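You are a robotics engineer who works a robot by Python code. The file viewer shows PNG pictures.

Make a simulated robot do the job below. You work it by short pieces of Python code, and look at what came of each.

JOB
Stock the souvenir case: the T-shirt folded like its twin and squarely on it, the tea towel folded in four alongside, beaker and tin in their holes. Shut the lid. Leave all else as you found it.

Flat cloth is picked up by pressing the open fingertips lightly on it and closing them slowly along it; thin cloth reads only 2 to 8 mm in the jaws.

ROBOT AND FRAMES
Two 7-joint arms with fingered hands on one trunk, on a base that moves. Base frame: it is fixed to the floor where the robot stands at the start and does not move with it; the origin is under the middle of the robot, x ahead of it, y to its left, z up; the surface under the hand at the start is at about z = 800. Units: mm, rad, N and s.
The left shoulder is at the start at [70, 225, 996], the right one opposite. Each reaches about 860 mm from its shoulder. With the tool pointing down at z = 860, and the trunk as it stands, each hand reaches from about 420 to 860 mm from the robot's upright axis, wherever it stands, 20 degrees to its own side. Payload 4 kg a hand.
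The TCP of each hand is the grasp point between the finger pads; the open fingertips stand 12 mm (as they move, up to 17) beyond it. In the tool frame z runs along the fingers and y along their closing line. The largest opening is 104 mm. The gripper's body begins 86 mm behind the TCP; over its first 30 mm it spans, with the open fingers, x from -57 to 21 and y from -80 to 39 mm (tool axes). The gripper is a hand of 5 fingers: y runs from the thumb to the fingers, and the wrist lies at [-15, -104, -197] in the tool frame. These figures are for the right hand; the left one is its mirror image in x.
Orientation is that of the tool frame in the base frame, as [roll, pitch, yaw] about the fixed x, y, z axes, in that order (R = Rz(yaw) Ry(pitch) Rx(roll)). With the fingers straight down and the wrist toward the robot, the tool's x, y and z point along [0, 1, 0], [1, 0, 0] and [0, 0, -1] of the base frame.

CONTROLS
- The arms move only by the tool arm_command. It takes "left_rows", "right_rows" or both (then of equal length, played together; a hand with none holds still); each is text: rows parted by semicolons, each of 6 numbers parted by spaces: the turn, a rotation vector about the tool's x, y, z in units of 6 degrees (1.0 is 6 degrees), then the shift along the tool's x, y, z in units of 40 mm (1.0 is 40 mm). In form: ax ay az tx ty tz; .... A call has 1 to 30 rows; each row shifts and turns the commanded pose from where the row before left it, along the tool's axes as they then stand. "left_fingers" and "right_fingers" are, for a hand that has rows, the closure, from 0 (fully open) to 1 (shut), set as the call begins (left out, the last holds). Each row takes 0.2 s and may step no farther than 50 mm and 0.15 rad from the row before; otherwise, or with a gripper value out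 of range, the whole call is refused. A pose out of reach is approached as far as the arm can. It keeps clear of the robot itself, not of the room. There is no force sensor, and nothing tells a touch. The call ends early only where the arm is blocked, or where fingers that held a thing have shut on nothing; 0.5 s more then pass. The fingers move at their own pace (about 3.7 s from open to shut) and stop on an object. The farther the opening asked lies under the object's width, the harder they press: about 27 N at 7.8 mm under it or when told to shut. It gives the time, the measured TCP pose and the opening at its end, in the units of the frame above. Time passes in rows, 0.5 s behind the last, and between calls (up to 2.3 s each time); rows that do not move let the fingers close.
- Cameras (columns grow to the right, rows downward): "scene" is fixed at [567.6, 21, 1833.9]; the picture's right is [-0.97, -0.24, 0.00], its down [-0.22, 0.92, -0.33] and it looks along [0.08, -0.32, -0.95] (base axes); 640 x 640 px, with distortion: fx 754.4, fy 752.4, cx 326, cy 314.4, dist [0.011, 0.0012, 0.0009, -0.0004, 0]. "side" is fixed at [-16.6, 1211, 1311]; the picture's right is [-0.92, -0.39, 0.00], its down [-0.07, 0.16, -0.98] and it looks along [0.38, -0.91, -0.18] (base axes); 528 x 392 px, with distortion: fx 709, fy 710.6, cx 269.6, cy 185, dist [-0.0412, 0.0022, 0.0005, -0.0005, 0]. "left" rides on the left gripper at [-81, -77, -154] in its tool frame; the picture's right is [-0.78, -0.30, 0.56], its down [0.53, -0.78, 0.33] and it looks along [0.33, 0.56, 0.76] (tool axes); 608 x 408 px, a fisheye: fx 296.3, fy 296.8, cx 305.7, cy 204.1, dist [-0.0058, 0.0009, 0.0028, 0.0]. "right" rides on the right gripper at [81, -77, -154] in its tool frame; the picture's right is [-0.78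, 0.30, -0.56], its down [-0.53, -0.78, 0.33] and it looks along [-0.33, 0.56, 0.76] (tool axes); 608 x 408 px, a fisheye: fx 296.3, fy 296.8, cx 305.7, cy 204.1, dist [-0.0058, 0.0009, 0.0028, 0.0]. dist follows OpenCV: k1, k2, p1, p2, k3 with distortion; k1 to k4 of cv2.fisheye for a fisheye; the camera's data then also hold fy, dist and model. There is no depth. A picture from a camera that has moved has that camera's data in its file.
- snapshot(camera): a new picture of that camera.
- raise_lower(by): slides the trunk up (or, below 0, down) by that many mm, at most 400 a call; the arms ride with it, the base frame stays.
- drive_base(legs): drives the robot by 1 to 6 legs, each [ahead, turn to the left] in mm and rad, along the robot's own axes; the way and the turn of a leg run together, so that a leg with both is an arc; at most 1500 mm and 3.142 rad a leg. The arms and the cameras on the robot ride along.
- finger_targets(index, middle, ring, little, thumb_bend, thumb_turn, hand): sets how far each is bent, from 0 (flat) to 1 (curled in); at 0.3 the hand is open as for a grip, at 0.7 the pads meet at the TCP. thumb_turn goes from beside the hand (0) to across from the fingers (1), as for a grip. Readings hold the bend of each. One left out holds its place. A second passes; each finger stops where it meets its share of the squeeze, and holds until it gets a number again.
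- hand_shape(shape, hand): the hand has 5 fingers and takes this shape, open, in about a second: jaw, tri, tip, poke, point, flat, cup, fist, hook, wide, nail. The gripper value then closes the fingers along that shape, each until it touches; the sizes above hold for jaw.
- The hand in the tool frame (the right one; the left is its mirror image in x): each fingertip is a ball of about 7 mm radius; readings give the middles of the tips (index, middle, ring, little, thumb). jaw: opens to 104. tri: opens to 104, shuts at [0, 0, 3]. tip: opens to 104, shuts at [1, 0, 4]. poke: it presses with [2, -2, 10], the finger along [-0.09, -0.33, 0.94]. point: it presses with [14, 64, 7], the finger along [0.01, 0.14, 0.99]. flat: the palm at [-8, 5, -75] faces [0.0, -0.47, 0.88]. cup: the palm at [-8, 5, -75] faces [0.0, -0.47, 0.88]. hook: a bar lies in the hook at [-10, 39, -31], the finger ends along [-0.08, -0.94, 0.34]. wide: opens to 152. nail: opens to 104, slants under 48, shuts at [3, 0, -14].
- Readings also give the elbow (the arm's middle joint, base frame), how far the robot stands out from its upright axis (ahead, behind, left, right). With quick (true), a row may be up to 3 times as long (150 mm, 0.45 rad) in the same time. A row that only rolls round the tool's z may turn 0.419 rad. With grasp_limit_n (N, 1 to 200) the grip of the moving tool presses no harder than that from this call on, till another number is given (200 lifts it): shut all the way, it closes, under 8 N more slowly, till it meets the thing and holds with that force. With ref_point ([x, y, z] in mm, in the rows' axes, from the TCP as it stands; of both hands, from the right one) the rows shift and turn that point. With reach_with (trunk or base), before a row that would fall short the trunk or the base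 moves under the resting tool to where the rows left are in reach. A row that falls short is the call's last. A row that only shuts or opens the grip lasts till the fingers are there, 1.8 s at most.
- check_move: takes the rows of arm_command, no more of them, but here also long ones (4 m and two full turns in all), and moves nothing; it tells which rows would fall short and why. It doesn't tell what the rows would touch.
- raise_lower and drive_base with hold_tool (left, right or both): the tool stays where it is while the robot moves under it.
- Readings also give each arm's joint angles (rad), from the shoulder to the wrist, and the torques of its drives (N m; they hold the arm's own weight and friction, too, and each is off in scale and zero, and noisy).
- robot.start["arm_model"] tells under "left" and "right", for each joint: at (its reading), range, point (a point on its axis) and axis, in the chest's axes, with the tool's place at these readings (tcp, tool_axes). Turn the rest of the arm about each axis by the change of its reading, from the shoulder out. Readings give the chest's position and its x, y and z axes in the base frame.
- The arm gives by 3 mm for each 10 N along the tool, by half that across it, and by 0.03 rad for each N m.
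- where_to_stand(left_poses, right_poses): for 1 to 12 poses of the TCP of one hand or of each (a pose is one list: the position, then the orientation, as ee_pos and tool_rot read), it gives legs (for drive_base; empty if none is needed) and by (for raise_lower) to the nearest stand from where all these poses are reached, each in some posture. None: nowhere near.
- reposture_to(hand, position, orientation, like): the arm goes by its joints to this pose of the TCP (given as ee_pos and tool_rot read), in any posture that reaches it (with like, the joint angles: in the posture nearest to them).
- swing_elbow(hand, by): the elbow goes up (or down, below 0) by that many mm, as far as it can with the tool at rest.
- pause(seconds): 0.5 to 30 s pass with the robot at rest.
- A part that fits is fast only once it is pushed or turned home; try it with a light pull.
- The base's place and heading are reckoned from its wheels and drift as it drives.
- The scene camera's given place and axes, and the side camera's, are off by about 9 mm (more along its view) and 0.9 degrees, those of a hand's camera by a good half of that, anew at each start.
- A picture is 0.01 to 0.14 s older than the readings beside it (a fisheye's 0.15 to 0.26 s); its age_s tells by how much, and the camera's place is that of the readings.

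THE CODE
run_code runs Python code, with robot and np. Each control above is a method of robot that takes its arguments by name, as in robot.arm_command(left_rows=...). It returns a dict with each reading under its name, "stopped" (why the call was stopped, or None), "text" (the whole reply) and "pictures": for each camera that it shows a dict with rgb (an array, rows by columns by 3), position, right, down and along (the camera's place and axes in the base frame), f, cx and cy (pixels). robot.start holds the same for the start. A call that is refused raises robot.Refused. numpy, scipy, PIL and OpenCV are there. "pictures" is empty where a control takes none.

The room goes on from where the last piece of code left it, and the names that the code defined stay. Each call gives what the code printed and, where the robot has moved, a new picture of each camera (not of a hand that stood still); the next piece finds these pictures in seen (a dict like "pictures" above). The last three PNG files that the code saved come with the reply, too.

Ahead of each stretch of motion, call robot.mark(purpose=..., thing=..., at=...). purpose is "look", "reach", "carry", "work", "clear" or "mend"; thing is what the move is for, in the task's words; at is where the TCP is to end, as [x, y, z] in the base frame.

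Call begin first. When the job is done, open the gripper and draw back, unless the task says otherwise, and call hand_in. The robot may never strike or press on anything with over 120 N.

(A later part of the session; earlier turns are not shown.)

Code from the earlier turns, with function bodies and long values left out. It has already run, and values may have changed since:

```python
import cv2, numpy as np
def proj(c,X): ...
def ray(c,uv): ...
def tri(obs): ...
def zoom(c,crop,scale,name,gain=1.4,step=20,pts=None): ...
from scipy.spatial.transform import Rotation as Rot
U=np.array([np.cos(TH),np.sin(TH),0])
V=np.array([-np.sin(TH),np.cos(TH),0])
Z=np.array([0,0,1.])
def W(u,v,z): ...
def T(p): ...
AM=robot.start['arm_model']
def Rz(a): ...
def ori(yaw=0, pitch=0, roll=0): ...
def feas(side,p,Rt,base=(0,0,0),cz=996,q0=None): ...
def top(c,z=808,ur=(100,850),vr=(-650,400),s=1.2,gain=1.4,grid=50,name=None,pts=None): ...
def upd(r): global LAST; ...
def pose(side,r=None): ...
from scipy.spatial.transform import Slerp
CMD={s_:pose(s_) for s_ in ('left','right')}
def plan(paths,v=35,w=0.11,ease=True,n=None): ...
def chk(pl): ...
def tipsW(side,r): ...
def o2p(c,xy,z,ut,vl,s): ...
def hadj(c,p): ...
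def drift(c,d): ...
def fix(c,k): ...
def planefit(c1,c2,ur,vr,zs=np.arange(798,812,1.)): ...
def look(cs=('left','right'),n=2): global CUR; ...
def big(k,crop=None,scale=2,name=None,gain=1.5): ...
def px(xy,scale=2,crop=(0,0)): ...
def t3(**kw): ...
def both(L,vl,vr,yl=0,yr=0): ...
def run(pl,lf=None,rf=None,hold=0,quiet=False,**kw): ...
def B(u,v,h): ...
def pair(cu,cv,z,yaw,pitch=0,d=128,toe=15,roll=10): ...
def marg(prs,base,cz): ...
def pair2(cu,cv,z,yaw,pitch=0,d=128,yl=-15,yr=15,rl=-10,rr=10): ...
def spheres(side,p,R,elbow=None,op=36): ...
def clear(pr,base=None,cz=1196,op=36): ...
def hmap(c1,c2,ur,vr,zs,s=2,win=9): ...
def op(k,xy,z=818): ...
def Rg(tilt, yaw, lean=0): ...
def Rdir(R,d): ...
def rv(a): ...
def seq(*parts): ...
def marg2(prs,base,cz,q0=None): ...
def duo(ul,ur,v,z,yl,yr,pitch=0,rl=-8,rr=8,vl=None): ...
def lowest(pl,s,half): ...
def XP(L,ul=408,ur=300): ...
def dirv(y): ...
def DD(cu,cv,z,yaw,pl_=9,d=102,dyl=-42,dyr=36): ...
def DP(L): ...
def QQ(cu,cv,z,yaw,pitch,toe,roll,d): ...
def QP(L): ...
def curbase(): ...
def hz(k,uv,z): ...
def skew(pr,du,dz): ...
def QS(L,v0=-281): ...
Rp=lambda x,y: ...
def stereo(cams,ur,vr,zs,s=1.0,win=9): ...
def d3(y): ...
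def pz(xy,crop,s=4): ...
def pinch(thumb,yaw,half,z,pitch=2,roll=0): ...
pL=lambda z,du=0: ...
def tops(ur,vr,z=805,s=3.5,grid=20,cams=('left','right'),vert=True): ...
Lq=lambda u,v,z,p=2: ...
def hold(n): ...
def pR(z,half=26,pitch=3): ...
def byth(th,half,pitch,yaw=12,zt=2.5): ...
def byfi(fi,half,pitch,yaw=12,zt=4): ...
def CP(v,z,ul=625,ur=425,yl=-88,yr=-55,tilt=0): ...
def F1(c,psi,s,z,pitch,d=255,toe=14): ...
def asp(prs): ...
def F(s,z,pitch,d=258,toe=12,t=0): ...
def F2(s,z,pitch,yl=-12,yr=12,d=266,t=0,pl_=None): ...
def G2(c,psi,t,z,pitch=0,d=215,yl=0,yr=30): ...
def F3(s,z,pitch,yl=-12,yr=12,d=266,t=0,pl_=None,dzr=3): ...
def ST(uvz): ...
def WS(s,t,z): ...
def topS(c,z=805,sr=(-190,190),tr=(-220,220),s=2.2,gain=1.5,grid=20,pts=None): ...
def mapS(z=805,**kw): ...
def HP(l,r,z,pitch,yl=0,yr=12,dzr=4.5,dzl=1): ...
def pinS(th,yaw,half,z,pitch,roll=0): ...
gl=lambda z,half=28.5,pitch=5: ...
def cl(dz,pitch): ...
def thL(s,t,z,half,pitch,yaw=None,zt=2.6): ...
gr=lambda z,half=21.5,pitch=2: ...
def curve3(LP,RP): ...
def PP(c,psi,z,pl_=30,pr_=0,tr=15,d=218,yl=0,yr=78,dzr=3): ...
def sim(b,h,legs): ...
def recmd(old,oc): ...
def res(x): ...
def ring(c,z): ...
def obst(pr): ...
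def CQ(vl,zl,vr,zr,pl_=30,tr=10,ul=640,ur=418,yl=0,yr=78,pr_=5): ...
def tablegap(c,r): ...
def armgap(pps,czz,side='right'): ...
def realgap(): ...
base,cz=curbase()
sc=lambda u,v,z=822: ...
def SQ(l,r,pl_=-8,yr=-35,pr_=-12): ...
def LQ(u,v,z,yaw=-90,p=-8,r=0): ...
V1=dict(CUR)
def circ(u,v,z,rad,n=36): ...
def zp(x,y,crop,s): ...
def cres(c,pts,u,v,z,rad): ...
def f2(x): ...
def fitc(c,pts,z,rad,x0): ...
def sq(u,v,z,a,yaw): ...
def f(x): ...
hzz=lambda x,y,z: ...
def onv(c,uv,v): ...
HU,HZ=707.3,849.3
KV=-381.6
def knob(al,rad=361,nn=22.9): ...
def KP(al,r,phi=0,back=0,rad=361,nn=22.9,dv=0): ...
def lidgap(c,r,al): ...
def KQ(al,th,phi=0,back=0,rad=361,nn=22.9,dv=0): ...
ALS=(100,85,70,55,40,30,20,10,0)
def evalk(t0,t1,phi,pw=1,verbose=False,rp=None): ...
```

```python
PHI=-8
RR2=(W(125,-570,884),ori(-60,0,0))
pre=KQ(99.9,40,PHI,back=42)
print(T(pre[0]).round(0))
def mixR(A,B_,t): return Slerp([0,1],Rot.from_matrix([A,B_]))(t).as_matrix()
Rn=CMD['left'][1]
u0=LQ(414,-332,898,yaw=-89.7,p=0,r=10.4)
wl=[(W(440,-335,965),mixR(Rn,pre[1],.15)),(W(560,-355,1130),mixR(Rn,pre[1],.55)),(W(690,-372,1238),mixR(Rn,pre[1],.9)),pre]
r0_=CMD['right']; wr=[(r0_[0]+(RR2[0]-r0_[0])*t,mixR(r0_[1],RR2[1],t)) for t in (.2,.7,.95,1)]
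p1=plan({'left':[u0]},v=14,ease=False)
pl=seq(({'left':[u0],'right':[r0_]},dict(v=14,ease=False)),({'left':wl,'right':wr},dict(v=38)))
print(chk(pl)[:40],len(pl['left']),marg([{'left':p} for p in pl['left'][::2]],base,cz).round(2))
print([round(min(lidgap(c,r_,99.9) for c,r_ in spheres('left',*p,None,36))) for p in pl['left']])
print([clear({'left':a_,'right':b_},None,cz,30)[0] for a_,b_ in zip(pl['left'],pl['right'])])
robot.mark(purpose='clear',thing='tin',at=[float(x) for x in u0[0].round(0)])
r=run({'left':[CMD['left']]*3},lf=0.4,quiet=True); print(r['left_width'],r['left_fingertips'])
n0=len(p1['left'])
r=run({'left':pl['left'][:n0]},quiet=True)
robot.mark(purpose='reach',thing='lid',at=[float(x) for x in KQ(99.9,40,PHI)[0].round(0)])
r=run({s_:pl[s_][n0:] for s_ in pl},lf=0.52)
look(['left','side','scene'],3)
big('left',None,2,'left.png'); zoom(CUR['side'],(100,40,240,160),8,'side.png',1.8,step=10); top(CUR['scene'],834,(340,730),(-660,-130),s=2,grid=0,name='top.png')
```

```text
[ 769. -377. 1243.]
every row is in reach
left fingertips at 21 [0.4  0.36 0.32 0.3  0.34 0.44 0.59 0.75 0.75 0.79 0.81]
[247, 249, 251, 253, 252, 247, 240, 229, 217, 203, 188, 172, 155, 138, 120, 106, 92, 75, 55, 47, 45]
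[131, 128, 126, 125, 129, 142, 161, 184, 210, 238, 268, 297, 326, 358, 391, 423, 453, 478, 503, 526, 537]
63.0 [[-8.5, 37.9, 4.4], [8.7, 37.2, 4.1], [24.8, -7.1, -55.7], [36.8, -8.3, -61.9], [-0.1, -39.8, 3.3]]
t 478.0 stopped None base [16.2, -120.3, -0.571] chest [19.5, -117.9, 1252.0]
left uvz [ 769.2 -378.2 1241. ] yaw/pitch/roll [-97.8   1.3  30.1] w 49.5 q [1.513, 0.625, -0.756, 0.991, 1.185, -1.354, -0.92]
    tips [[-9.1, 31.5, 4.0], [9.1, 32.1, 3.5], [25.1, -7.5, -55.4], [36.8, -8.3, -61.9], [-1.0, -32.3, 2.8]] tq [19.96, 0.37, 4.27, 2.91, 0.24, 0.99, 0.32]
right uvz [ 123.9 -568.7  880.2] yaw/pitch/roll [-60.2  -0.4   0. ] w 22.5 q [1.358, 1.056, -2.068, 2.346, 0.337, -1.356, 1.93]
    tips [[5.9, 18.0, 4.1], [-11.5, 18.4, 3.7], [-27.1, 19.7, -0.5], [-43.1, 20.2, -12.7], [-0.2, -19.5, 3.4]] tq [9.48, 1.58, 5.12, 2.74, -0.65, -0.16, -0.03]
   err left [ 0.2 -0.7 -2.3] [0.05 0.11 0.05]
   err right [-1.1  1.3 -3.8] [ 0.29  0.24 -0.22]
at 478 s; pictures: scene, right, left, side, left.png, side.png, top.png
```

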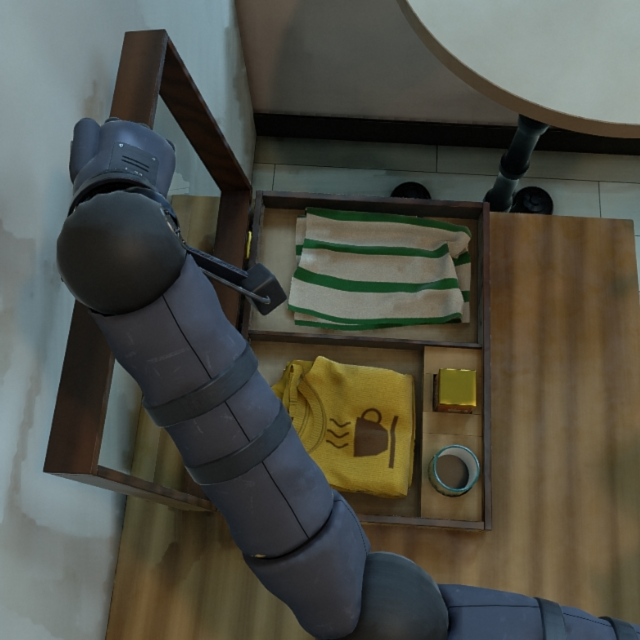

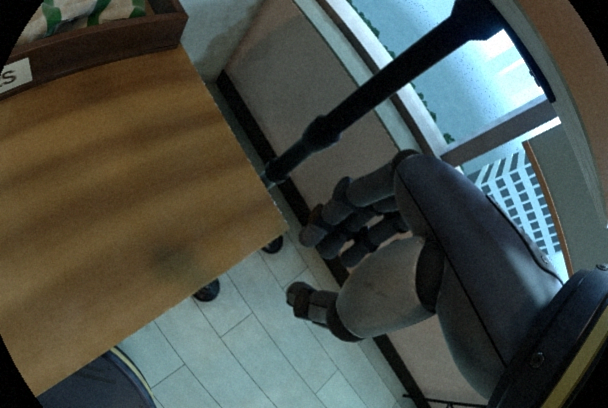

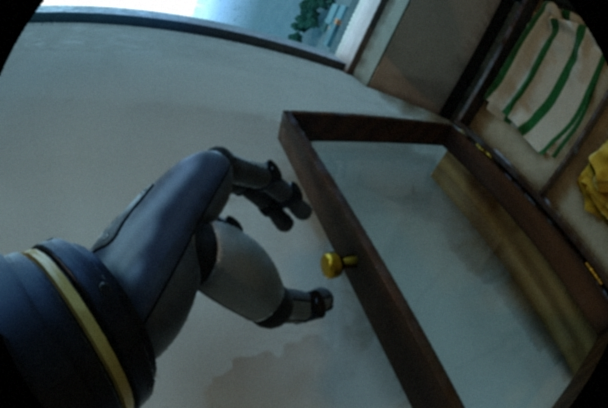

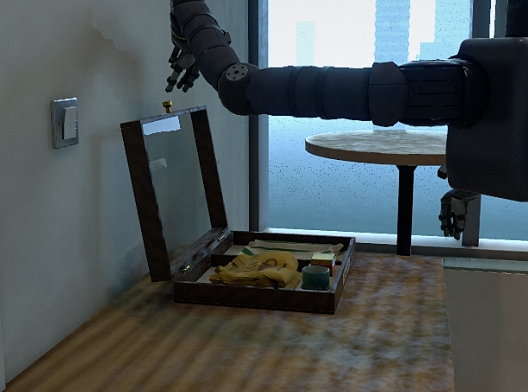

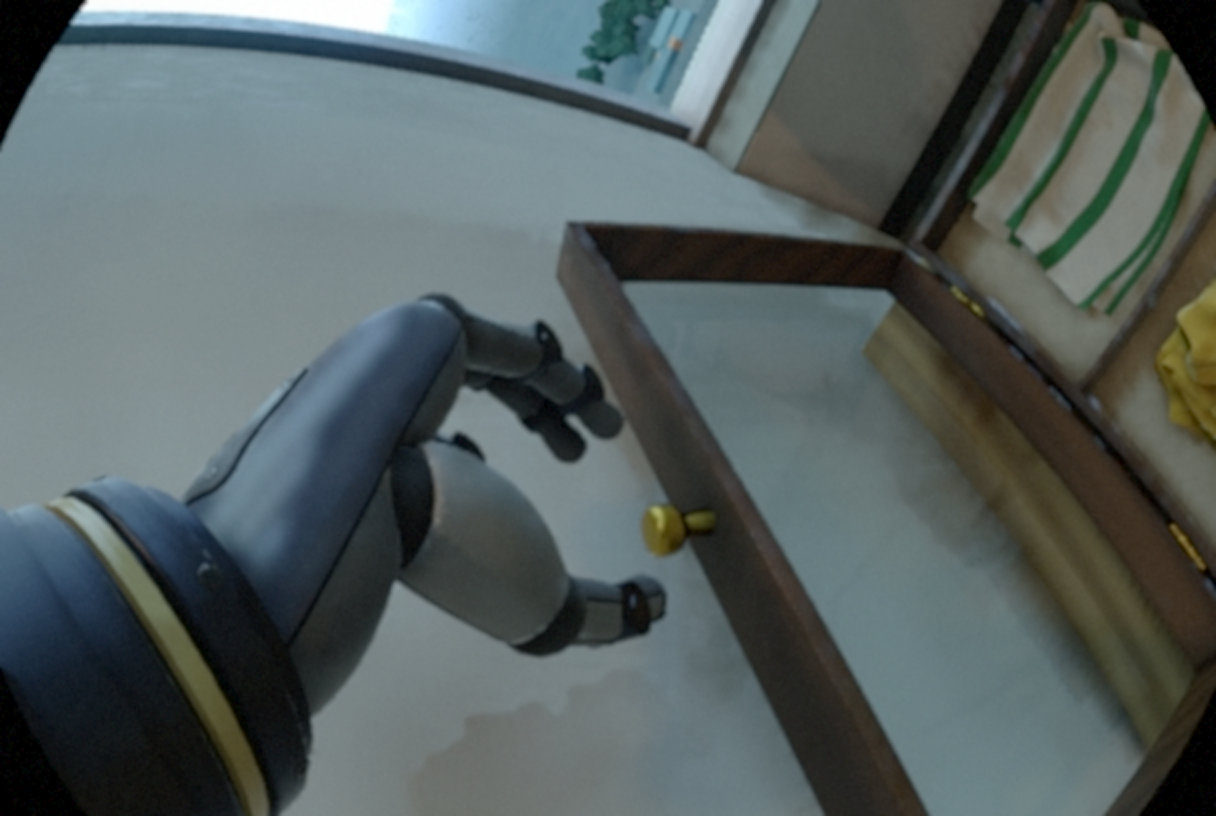

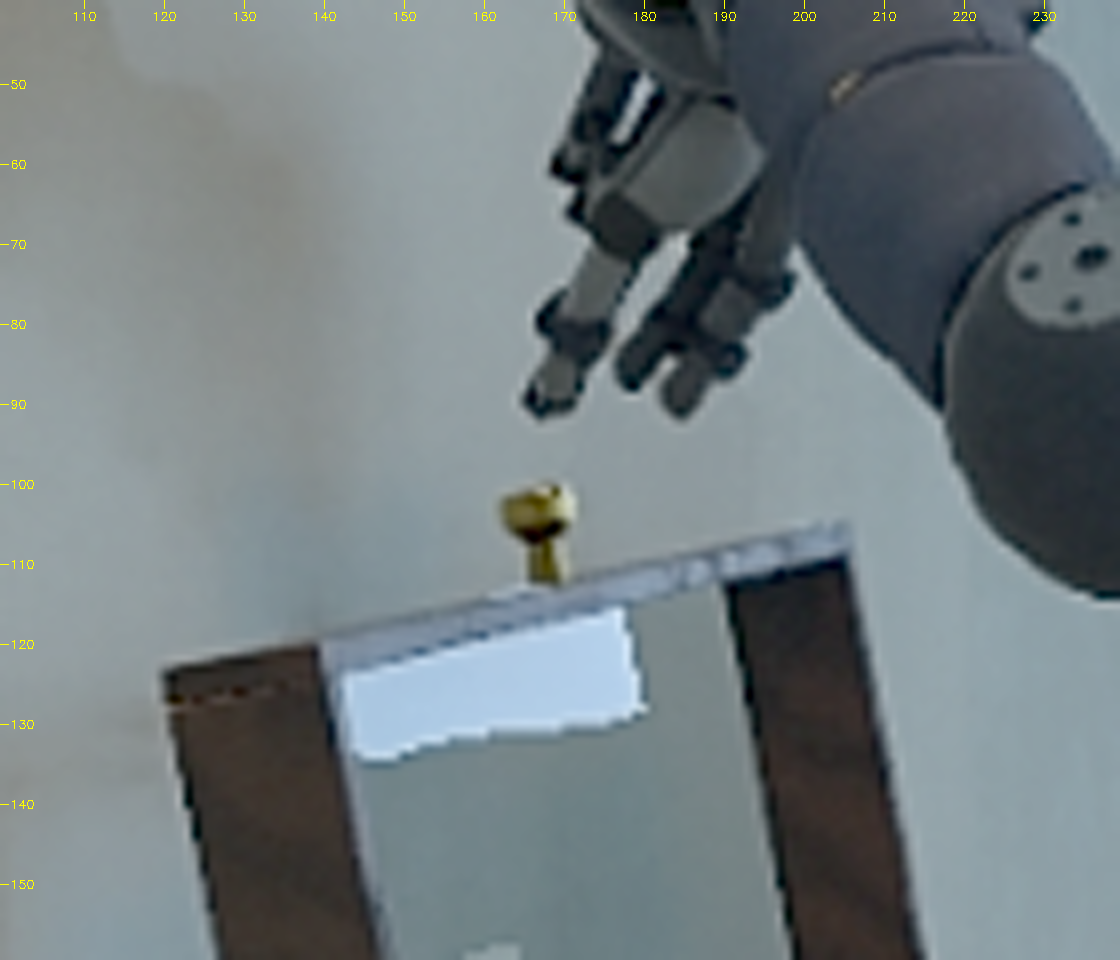

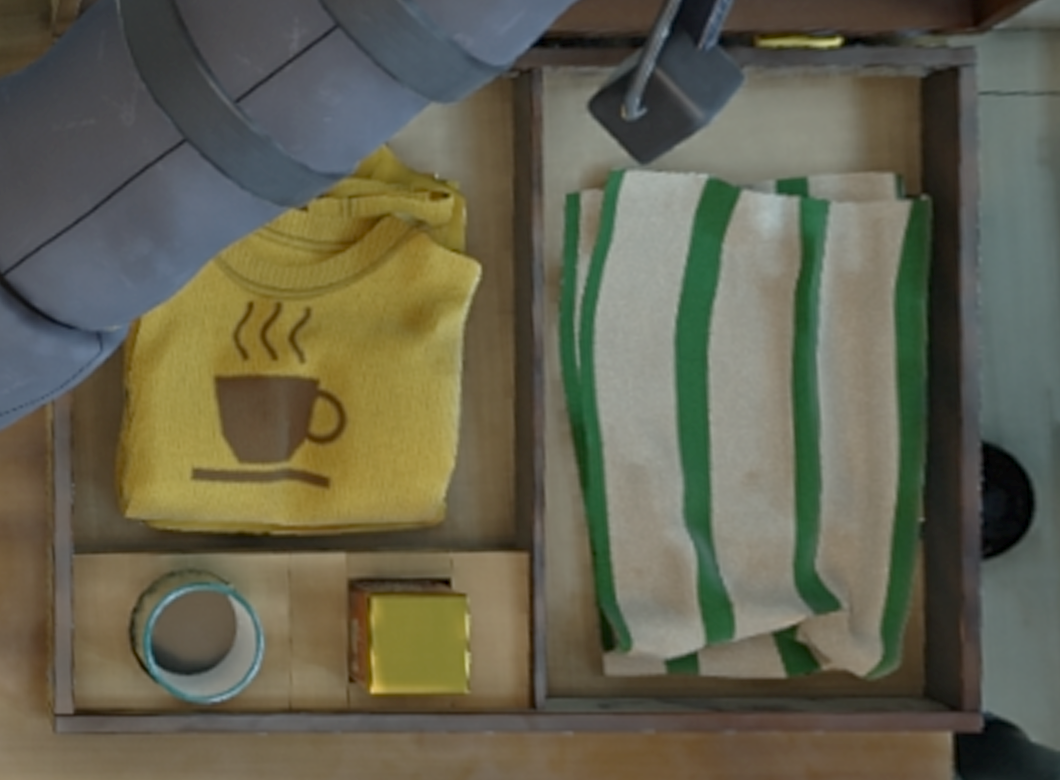

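```python
V8=dict(CUR)
tp=tipsW('left',LAST)
print(proj(CUR['side'],tp).round(1)); print('seen side: index',zp(682,398,(100,40),8),'middle',zp(634,372,(100,40),8),'thumb',zp(552,393,(100,40),8))
k=np.array([np.cos(np.radians(80.1))*U+np.sin(np.radians(80.1))*Z])[0]
H0=W(792.5,-381.6,1203.9)
pts=proj(CUR['left'],np.array([H0,H0+7*k,H0-7*k,H0-23*k]+list(tp[[0,1,4]])))
zoom(CUR['left'],(270,195,380,325),8,'left.png',1.9,step=10,pts=pts)
```

```text
[[183.5  89.9]
 [177.6  85.8]
 [174.8  60.9]
 [171.8  55.9]
 [168.1  89.5]]
seen side: index (184.75, 89.25) middle (178.75, 86.0) thumb (168.5, 88.625)
at 478 s; pictures: left.png
```

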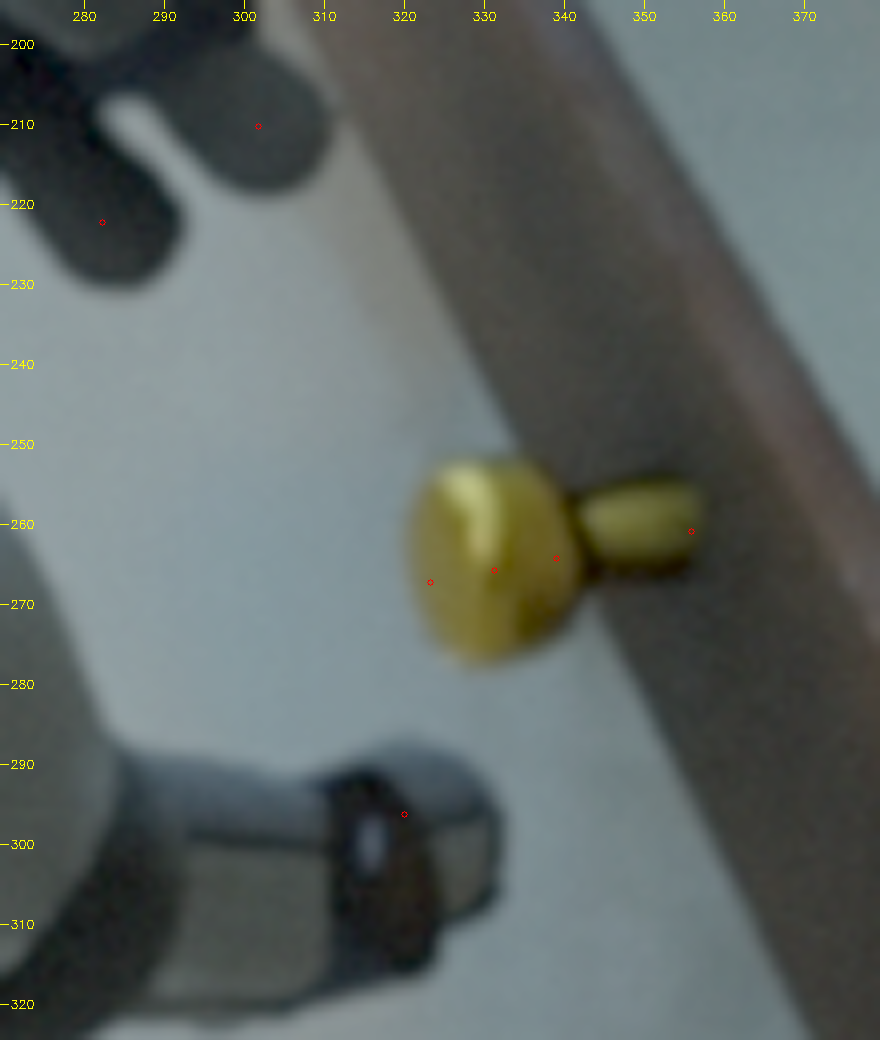

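```python
KW=dict(nn=24.0,dv=-0.7)
g=KQ(99.9,40,PHI,**KW)
pl=plan({'left':[g]},v=12)
r=run(pl,lf=0.6)
r=run({'left':[CMD['left']]*3},lf=1.0,grasp_limit_n=22)
look(['left','side'],3)
zoom(CUR['left'],(250,180,380,325),7,'left.png',1.9,step=10); zoom(CUR['side'],(120,50,220,140),10,'side.png',1.8,step=10)
```

```text
t 479.6 stopped None base [16.2, -120.3, -0.571] chest [19.7, -118.0, 1252.0]
left uvz [ 791.  -383.4 1204.2] yaw/pitch/roll [-97.8   1.4  30.1] w 39.8 q [1.47, 0.602, -0.75, 0.901, 1.183, -1.278, -1.002]
    tips [[-9.4, 28.0, 3.1], [9.4, 26.9, 4.3], [25.1, -7.5, -55.4], [36.5, -8.3, -62.0], [-0.5, -28.8, 3.0]] tq [19.68, 1.34, 3.98, 2.99, 0.22, 0.95, 0.25]
   err left [ 0.1 -1.4 -2.6] [-0.05  0.1   0.05]
t 481.9 stopped None base [16.2, -120.3, -0.571] chest [19.3, -117.9, 1252.0]
left uvz [ 790.1 -383.3 1204.3] yaw/pitch/roll [-97.9   1.4  30.2] w 8.2 q [1.468, 0.604, -0.75, 0.904, 1.183, -1.279, -1.0]
    tips [[-9.6, 5.9, 4.0], [8.0, 15.6, 4.0], [25.1, -7.1, -64.2], [36.1, -6.6, -69.1], [0.2, -12.0, 2.1]] tq [20.7, 2.08, 4.25, 2.74, -0.26, 1.51, 0.1]
   err left [-0.8 -1.4 -2.5] [-0.04 -0.01 -0.  ]
at 482 s; pictures: scene, left, side, left.png, side.png
```

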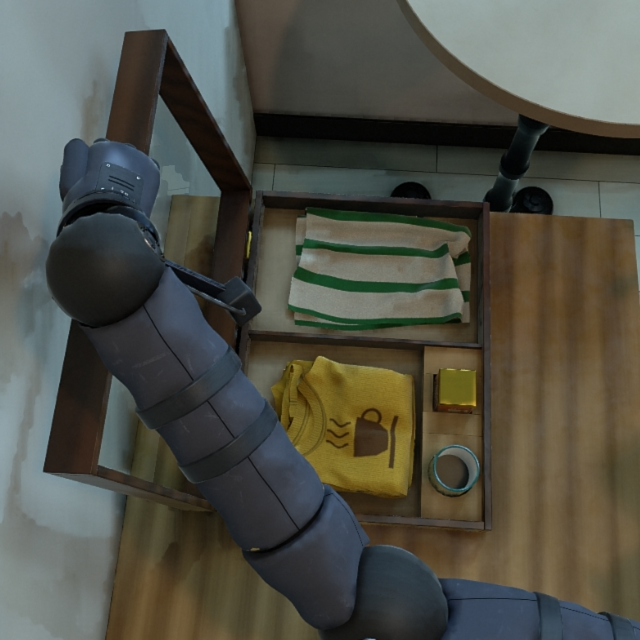

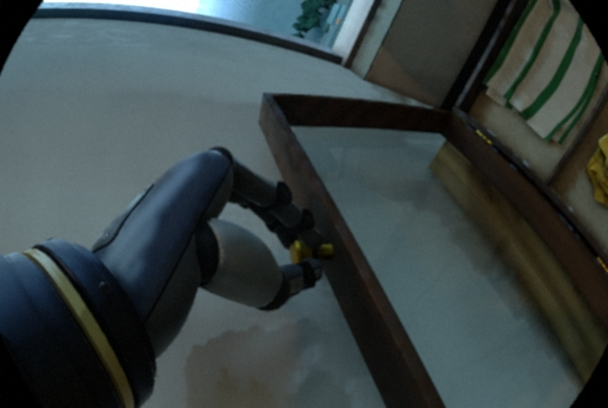

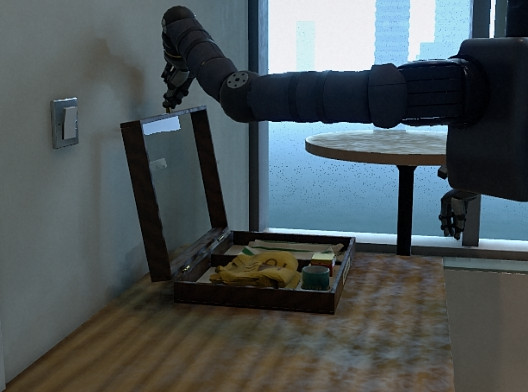

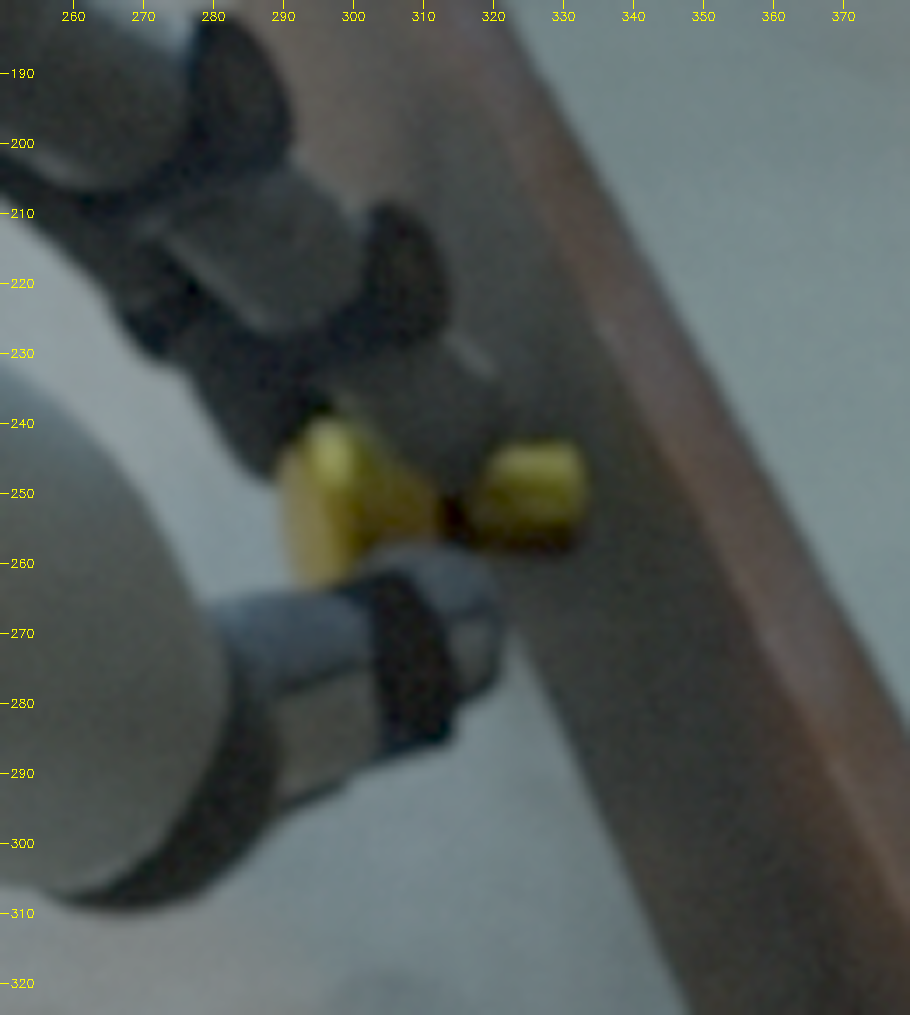

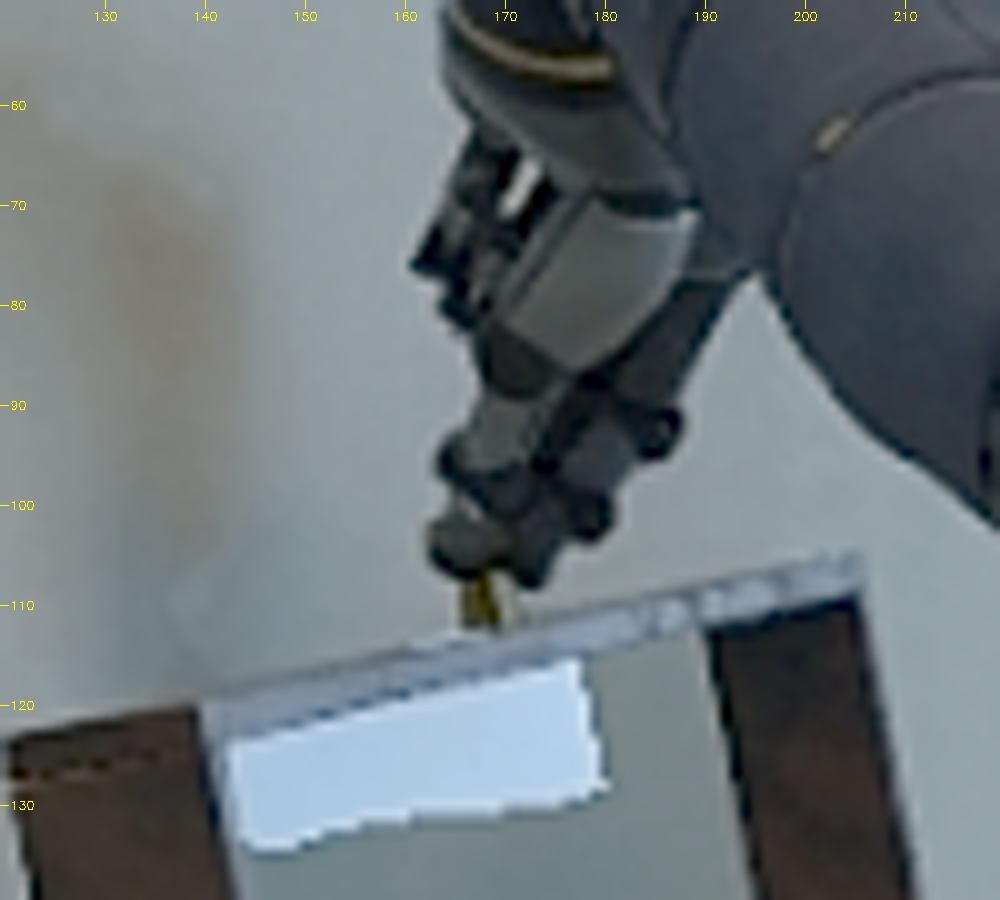

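```python
def TH(al): return -33+73*(max(al,0)/99.9)**0.9
def arc(als): return {'left':[KQ(a_,TH(a_),PHI,**KW) for a_ in als]}
full=arc(np.linspace(99.9,-0.4,30)[1:]); print(chk(full)[:300])
print([round(clear({'left':p,'right':CMD['right']},base,cz,20)[0]) for p in full['left'][::3]])
robot.mark(purpose='work',thing='lid',at=[float(x) for x in full['left'][-1][0].round(0)])
r=run(arc([99.2,97.7,95.3,92.3,89,85.5,82,78.5,75,71.8,69.5,68.5]))
look(['left','side'],2)
zoom(CUR['left'],(250,180,380,325),7,'left.png',1.9,step=10)
```

```text
every row is in reach
left fingertips at the last pose, as now bent (base frame): [[406.0, -320.0, 864.0], [417.0, -330.0, 877.0], [367.0, -324.0, 930.0], [369.0, -325.0, 942.0], [406.0, -303.0, 875.0]]
[511, 459, 398, 334, 270, 209, 156, 121, 95, 87]
t 483.4 stopped stopped in row 6 (left hand): the held thing left the tool; the commanded pose is now the measured one base [16.2, -120.3, -0.571] chest [19.4, -117.7, 1251.4]
left uvz [ 710.9 -382.6 1214.7] yaw/pitch/roll [-97.8  -0.6  34.4] w 0.0 q [1.386, 0.728, -0.803, 1.388, 1.114, -1.335, -0.681]
    tips [[-7.6, 2.9, 4.4], [9.0, 4.5, 2.9], [25.3, -7.1, -56.4], [36.2, -8.2, -63.3], [-0.1, -3.8, 1.7]] tq [17.28, 1.33, 5.47, 1.56, -0.02, 0.82, 0.23]
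right uvz [ 123.5 -568.7  881.2] yaw/pitch/roll [-60.2  -0.4   0. ] w 22.5 q [1.395, 1.051, -2.107, 2.349, 0.342, -1.349, 1.946]
    tips [[5.9, 18.0, 4.1], [-11.5, 18.4, 3.7], [-27.1, 19.7, -0.5], [-43.1, 20.2, -12.7], [-0.2, -19.5, 3.4]] tq [9.11, 1.18, 5.1, 2.84, -0.69, -0.3, -0.05]
Traceback (most recent call last):
  File "code251", line 6, in <module>
    r=run(arc([99.2,97.7,95.3,92.3,89,85.5,82,78.5,75,71.8,69.5,68.5]))
  File "code24", line 15, in run
    sync(*pl); show(); raise RuntimeError('cut short: %s %s'%(r['stopped'],extra))
                       ^^^^^^^^^^^^^^^^^^^^^^^^^^^^^^^^^^^^^^^^^^^^^^^^^^^^^^^^^^^
RuntimeError: cut short: stopped in row 6 (left hand): the held thing left the tool; the commanded pose is now the measured one ['stopped in row 6 (left hand): the held thing left the tool; the commanded pose is now the measured one']
at 483 s; pictures: scene, left, side
```

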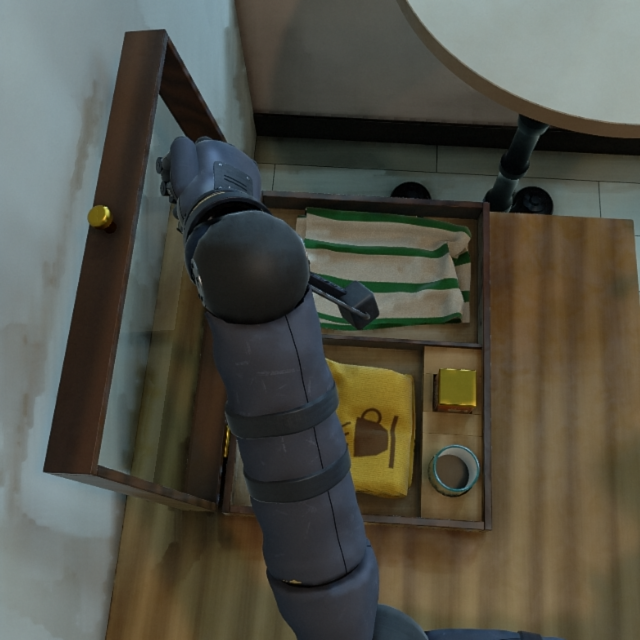

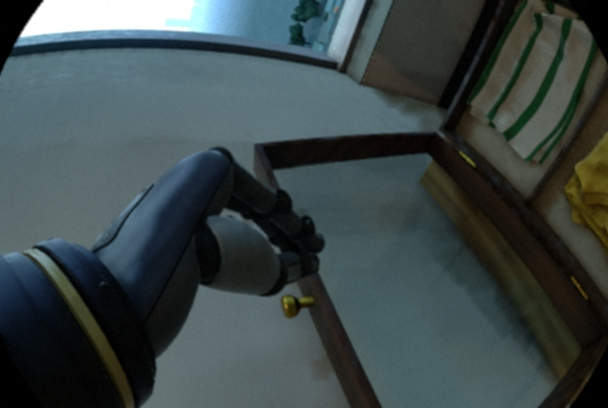

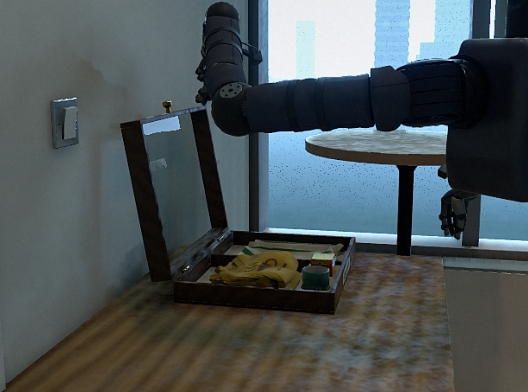

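```python
V9=dict(CUR)
look(['left','side','scene'],4); V10=dict(CUR)
zoom(V10['left'],(265,270,345,340),12,'l10.png',1.9,step=10)
zoom(V8['left'],(305,230,385,300),12,'l8.png',1.9,step=10)
zoom(V9['left'],(275,215,355,285),12,'l9.png',1.9,step=10)
d=np.abs(V10['scene']['rgb'].astype(int)-V1['scene']['rgb'].astype(int)).mean(2)
print('lid diff',d[30:470,45:100].mean(),'case edge diff',d[200:520,478:495].mean())
```

```text
lid diff 2.2336363636363634 case edge diff 3.335845588235294
at 483 s; pictures: l10.png, l8.png, l9.png
```

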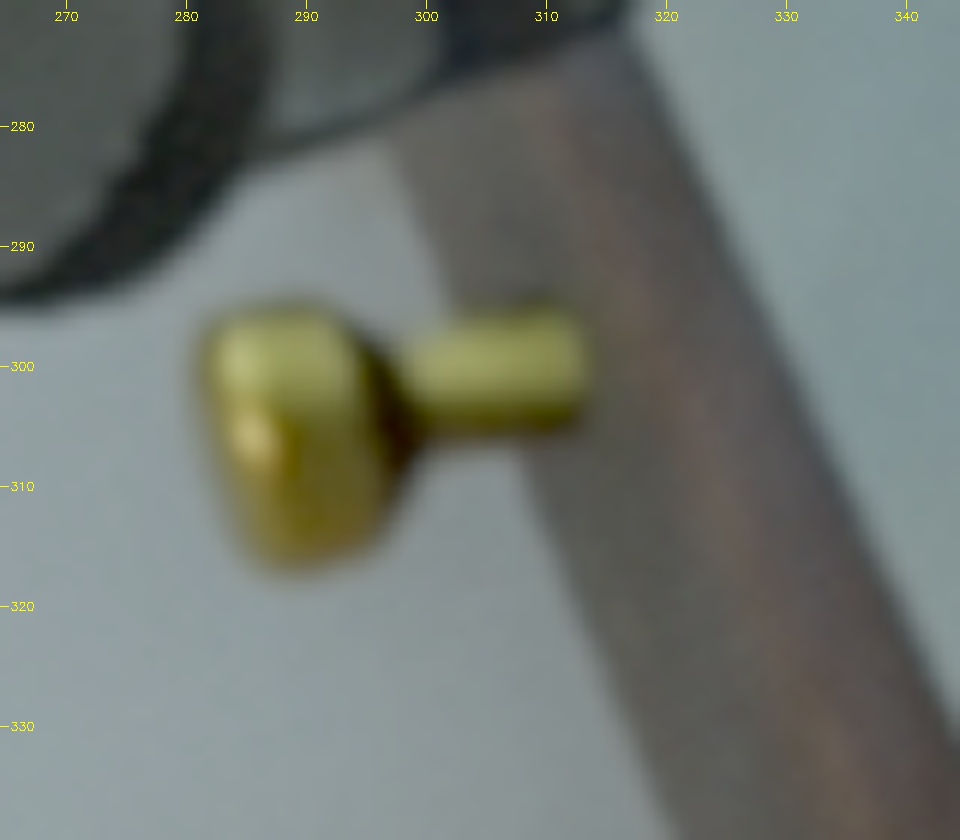

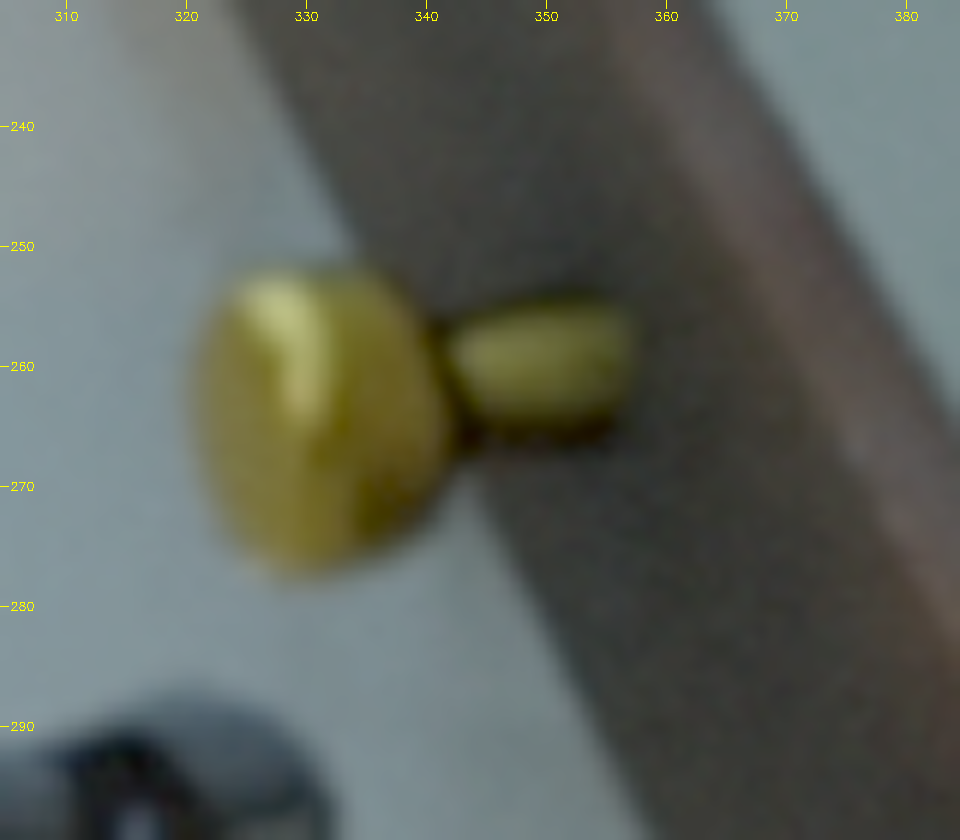

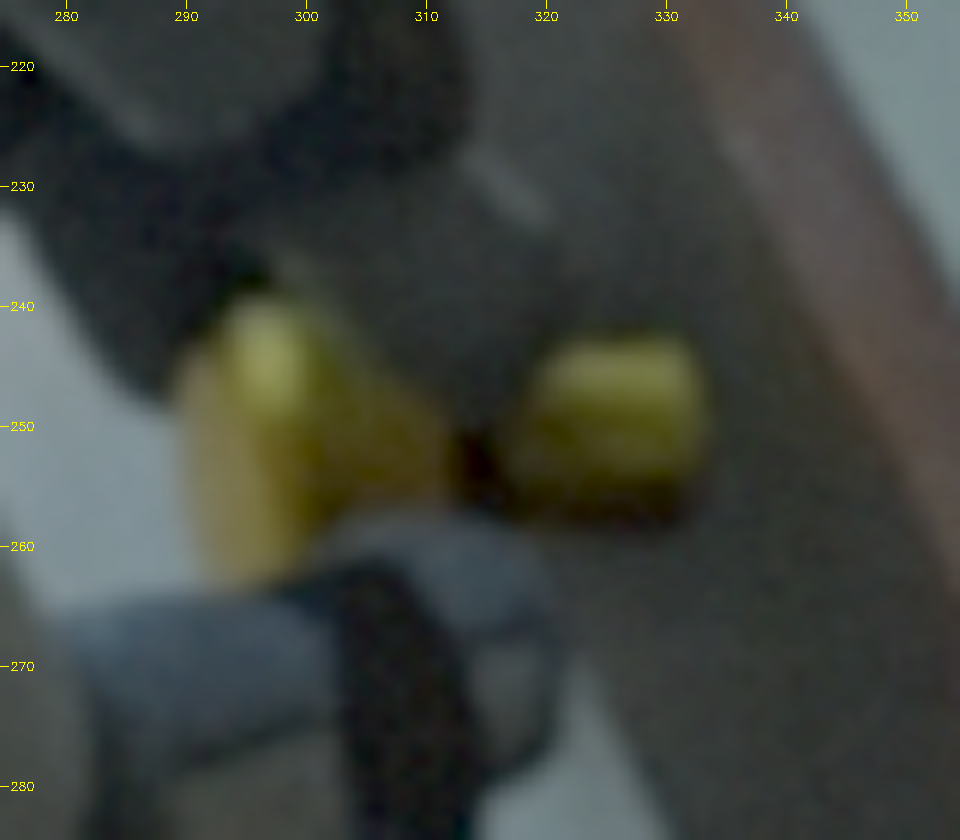

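```python
a10=(265,270); a8=(305,230); a9=(275,215)
hd=[(V10['left'],zp(294,438,a10,12)),(V8['left'],zp(318,425,a8,12))]
ft=[(V10['left'],zp(570,365,a10,12)),(V8['left'],zp(600,362,a8,12)),(V9['left'],zp(670,430,a9,12))]
for nm,o in (('head',hd),('foot',ft)):
    X,e=tri(o); print(nm,T(X).round(1),e)
# side picture, corrected by the offset seen on the fingertips
off=np.array([0.95,-0.4])
X,e=tri(hd+[(V8['side'],np.array([166.8,103.3])-off)]); print('head+side',T(X).round(1),e)
for c,uv in hd:
    o=c['position']; r_=ray(c,uv); t=(-382.3-T(o)[1])/(r_@V); print(T(o+t*r_).round(1),T(r_).round(2))
print(onv(V8['side'],np.array([166.8,103.3])-off,-382.3))
print(V10['left'].get('age_s'),T(V10['left']['position']),T(pose('left')[0]))
```

```text
head [ 798.  -386.2 1199.3] [0.1, 0.1]
foot [ 792.7 -385.9 1178. ] [0.7, 0.1, 0.6]
head+side [ 794.4 -384.  1201.9] [1.0, 0.3, 0.8]
[ 790.  -382.3 1202.7] [ 0.85 -0.39 -0.36]
[ 792.2 -382.3 1204. ] [ 0.69 -0.47 -0.55]
[ 794.01091995 -382.3        1202.73248912]
0.159 [ 564.17823841 -277.68558209 1299.64641375] [ 710.88876686 -382.55510865 1214.7       ]
at 483 s; pictures: none, as the robot has not moved
```

```python
KW=dict(rad=362.9,nn=25.1,dv=-0.9,back=-7.5)
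g=KQ(99.9,36,PHI,**KW); print(T(g[0]).round(1))
Rn=CMD['left'][1]
wl=[(W(738,-381.5,1224),mixR(Rn,g[1],.35)),(W(772,-381.5,1221),mixR(Rn,g[1],.8)),g]
pl=plan({'left':wl},v=11)
print(chk(pl)[:30],len(pl['left']))
robot.mark(purpose='mend',thing='lid',at=[float(x) for x in g[0].round(0)])
r=run(pl,lf=0.58)
look(['left','side'],3)
zoom(CUR['left'],(250,180,380,325),7,'left.png',1.9,step=10); zoom(CUR['side'],(120,50,220,140),10,'side.png',1.8,step=10)
```

```text
[ 795.8 -382.8 1201.9]
every row is in reach
left fin 11
t 486.3 stopped None base [16.2, -120.3, -0.571] chest [19.4, -118.0, 1251.4]
left uvz [ 795.3 -383.5 1202. ] yaw/pitch/roll [-98.1   1.4  26.1] w 43.2 q [1.527, 0.557, -0.761, 0.745, 1.227, -1.311, -1.063]
    tips [[-8.8, 29.2, 3.9], [8.8, 28.6, 3.1], [25.3, -6.9, -55.8], [35.8, -7.9, -62.3], [-0.3, -30.9, 2.9]] tq [20.19, 0.64, 3.22, 3.65, 0.29, 0.8, 0.2]
   err left [-0.5 -0.7  0.1] [-0.05  0.11 -0.22]
at 486 s; pictures: scene, left, side, left.png, side.png
```

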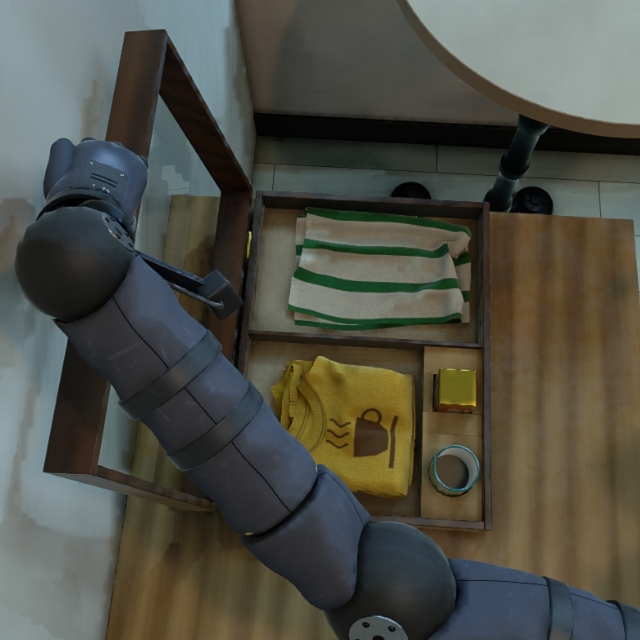

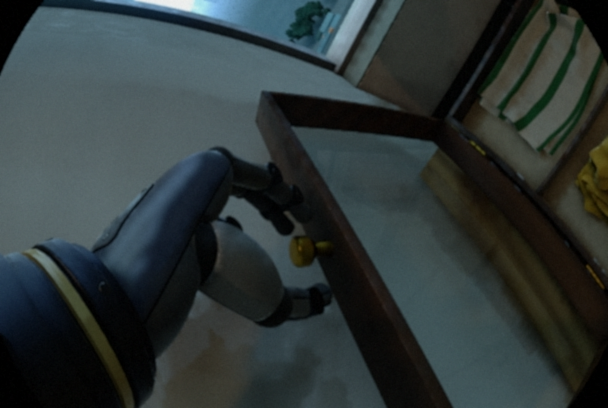

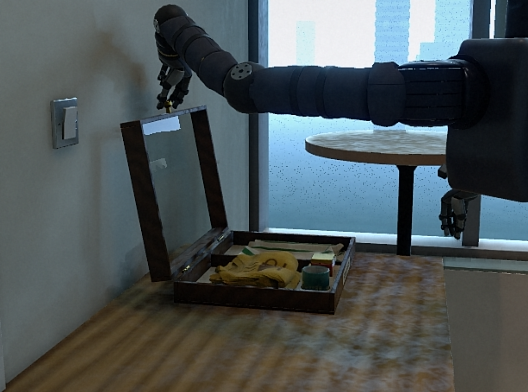

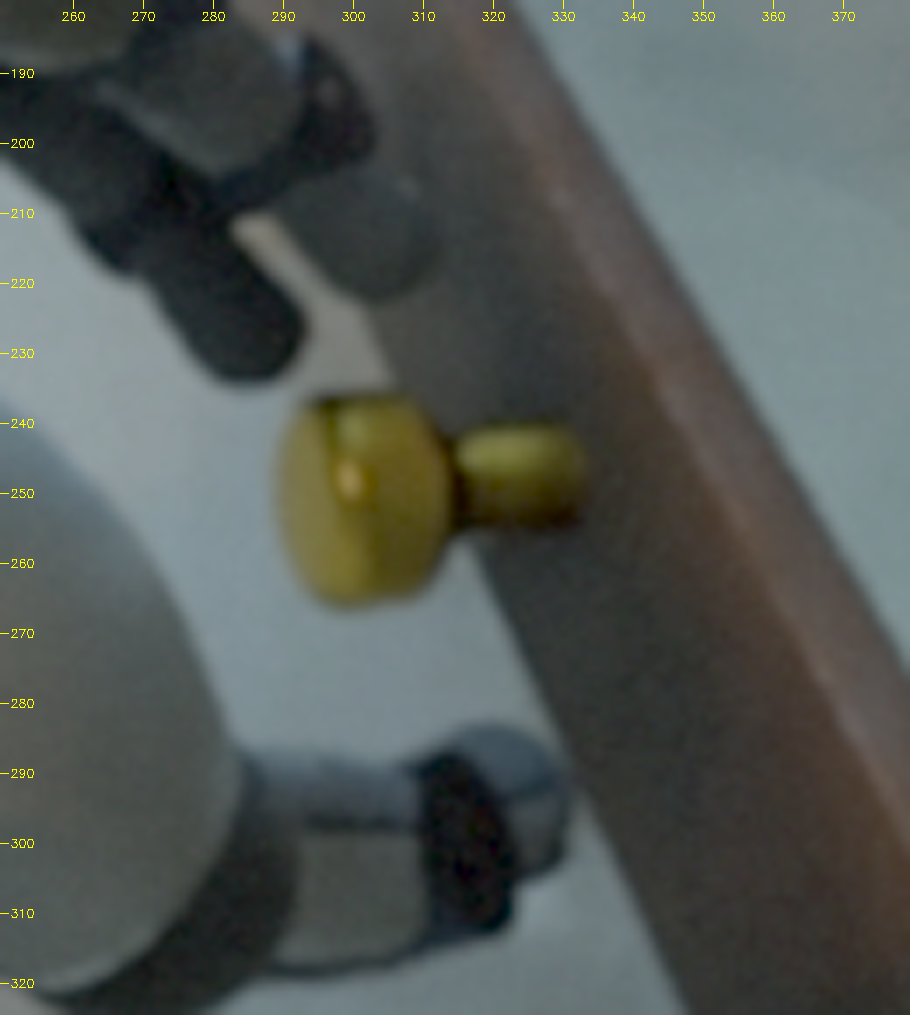

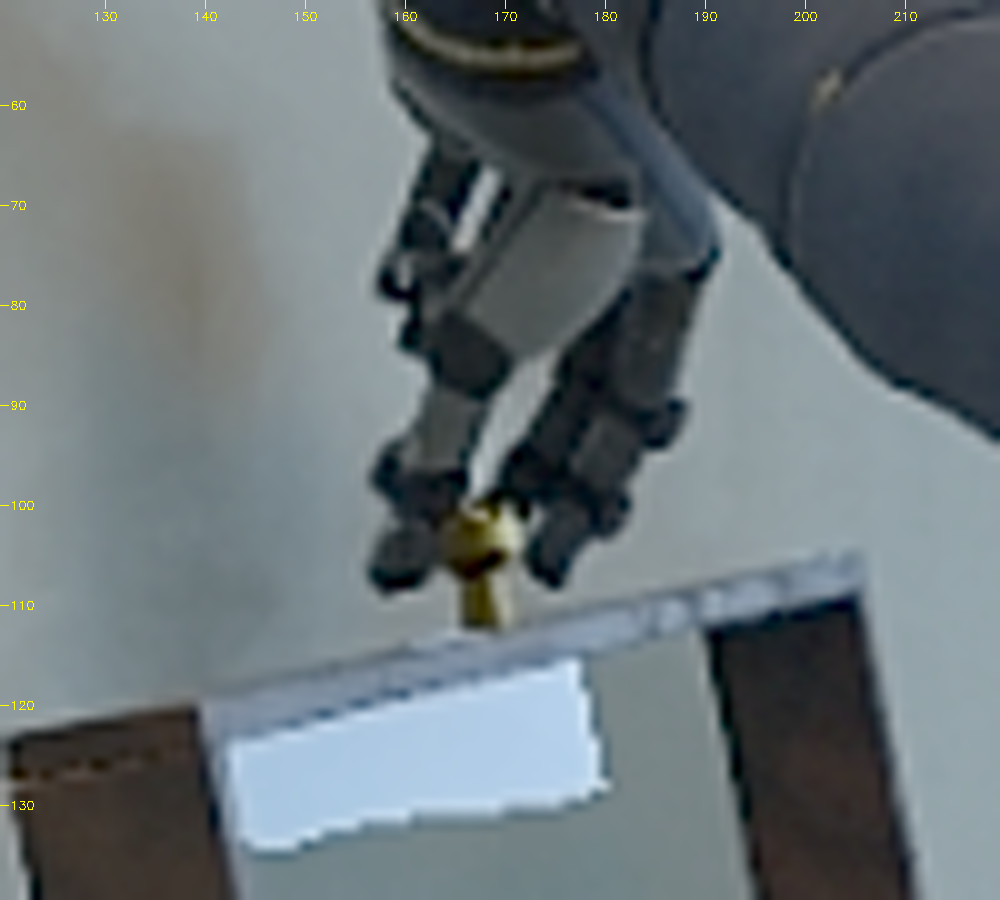

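```python
V11=dict(CUR); p,R=pose('left')
uvL=zp(362,502,(250,180),7)
tp=tipsW('left',LAST); ps=proj(CUR['side'],tp); seen_=np.array([zp(551,558,(120,50),10),zp(398,562,(120,50),10)])
off2=(seen_-ps[[0,4]]).mean(0); print('off',seen_-ps[[0,4]])
print('left tips pred',proj(CUR['left'],tp[[0,1]]).round(1),'seen',zp(375,238,(250,180),7),zp(246,325,(250,180),7))
X,e=tri([(CUR['left'],uvL),(CUR['side'],np.array(zp(478,538,(120,50),10))-off2)]); print(T(X).round(1),e,'in tool',(R.T@(X-p)).round(1))
o=CUR['left']['position']; r_=ray(CUR['left'],uvL)
for y in (-3,0,3):
    t=(y-(R.T@(o-p))[1])/(R.T@r_)[1]; print((R.T@(o+t*r_-p)).round(1))
```

```text
off [[ 0.77878242 -0.78208385]
 [ 0.61712878 -0.64315132]]
left tips pred [[302.4 212.8]
 [283.5 225.6]] seen (303.07142857142856, 213.5) (284.64285714285717, 225.92857142857144)
[ 793.3 -383.5 1202.5] [0.8, 0.8] in tool [-1.6  0.4 -1.3]
[-3.9 -3.  -7.4]
[-1.   0.  -1.8]
[1.9 3.  3.8]
at 486 s; pictures: none, as the robot has not moved
```

```python
def K2(al,th,rad=362.7,nn=24.0,ht=(-0.8,0,-3.5),back=0):
    R=KQ(al,th,PHI)[1]
    return (knob(al,rad,nn)+(-383.3-KV)*V-R@np.array(ht)-R[:,2]*back+0.5*U+0.7*V,R)
g=K2(99.9,36); print(T(g[0]).round(1),T(CMD['left'][0]).round(1))
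r=run({'left':[g]*4},lf=1.0,grasp_limit_n=26)
look(['left','side'],3)
zoom(CUR['left'],(250,180,380,325),7,'left.png',1.9,step=10); zoom(CUR['side'],(120,50,220,140),10,'side.png',1.8,step=10)
```

```text
[ 796.  -383.  1199.7] [ 795.8 -382.8 1201.9]
t 488.2 stopped None base [16.2, -120.3, -0.571] chest [20.2, -118.6, 1251.3]
left uvz [ 796.3 -383.8 1198.5] yaw/pitch/roll [-98.1   1.4  26. ] w 13.0 q [1.52, 0.559, -0.759, 0.749, 1.229, -1.307, -1.063]
    tips [[-9.0, 10.8, 3.7], [8.9, 15.0, 2.8], [25.5, -7.1, -57.9], [35.9, -8.0, -63.7], [-0.6, -12.3, 2.0]] tq [21.59, 2.54, 3.86, 3.46, 0.06, 1.1, -0.01]
   err left [ 0.3 -0.9 -1.2] [-0.06  0.17 -0.22]
at 488 s; pictures: scene, left, side, left.png, side.png
```

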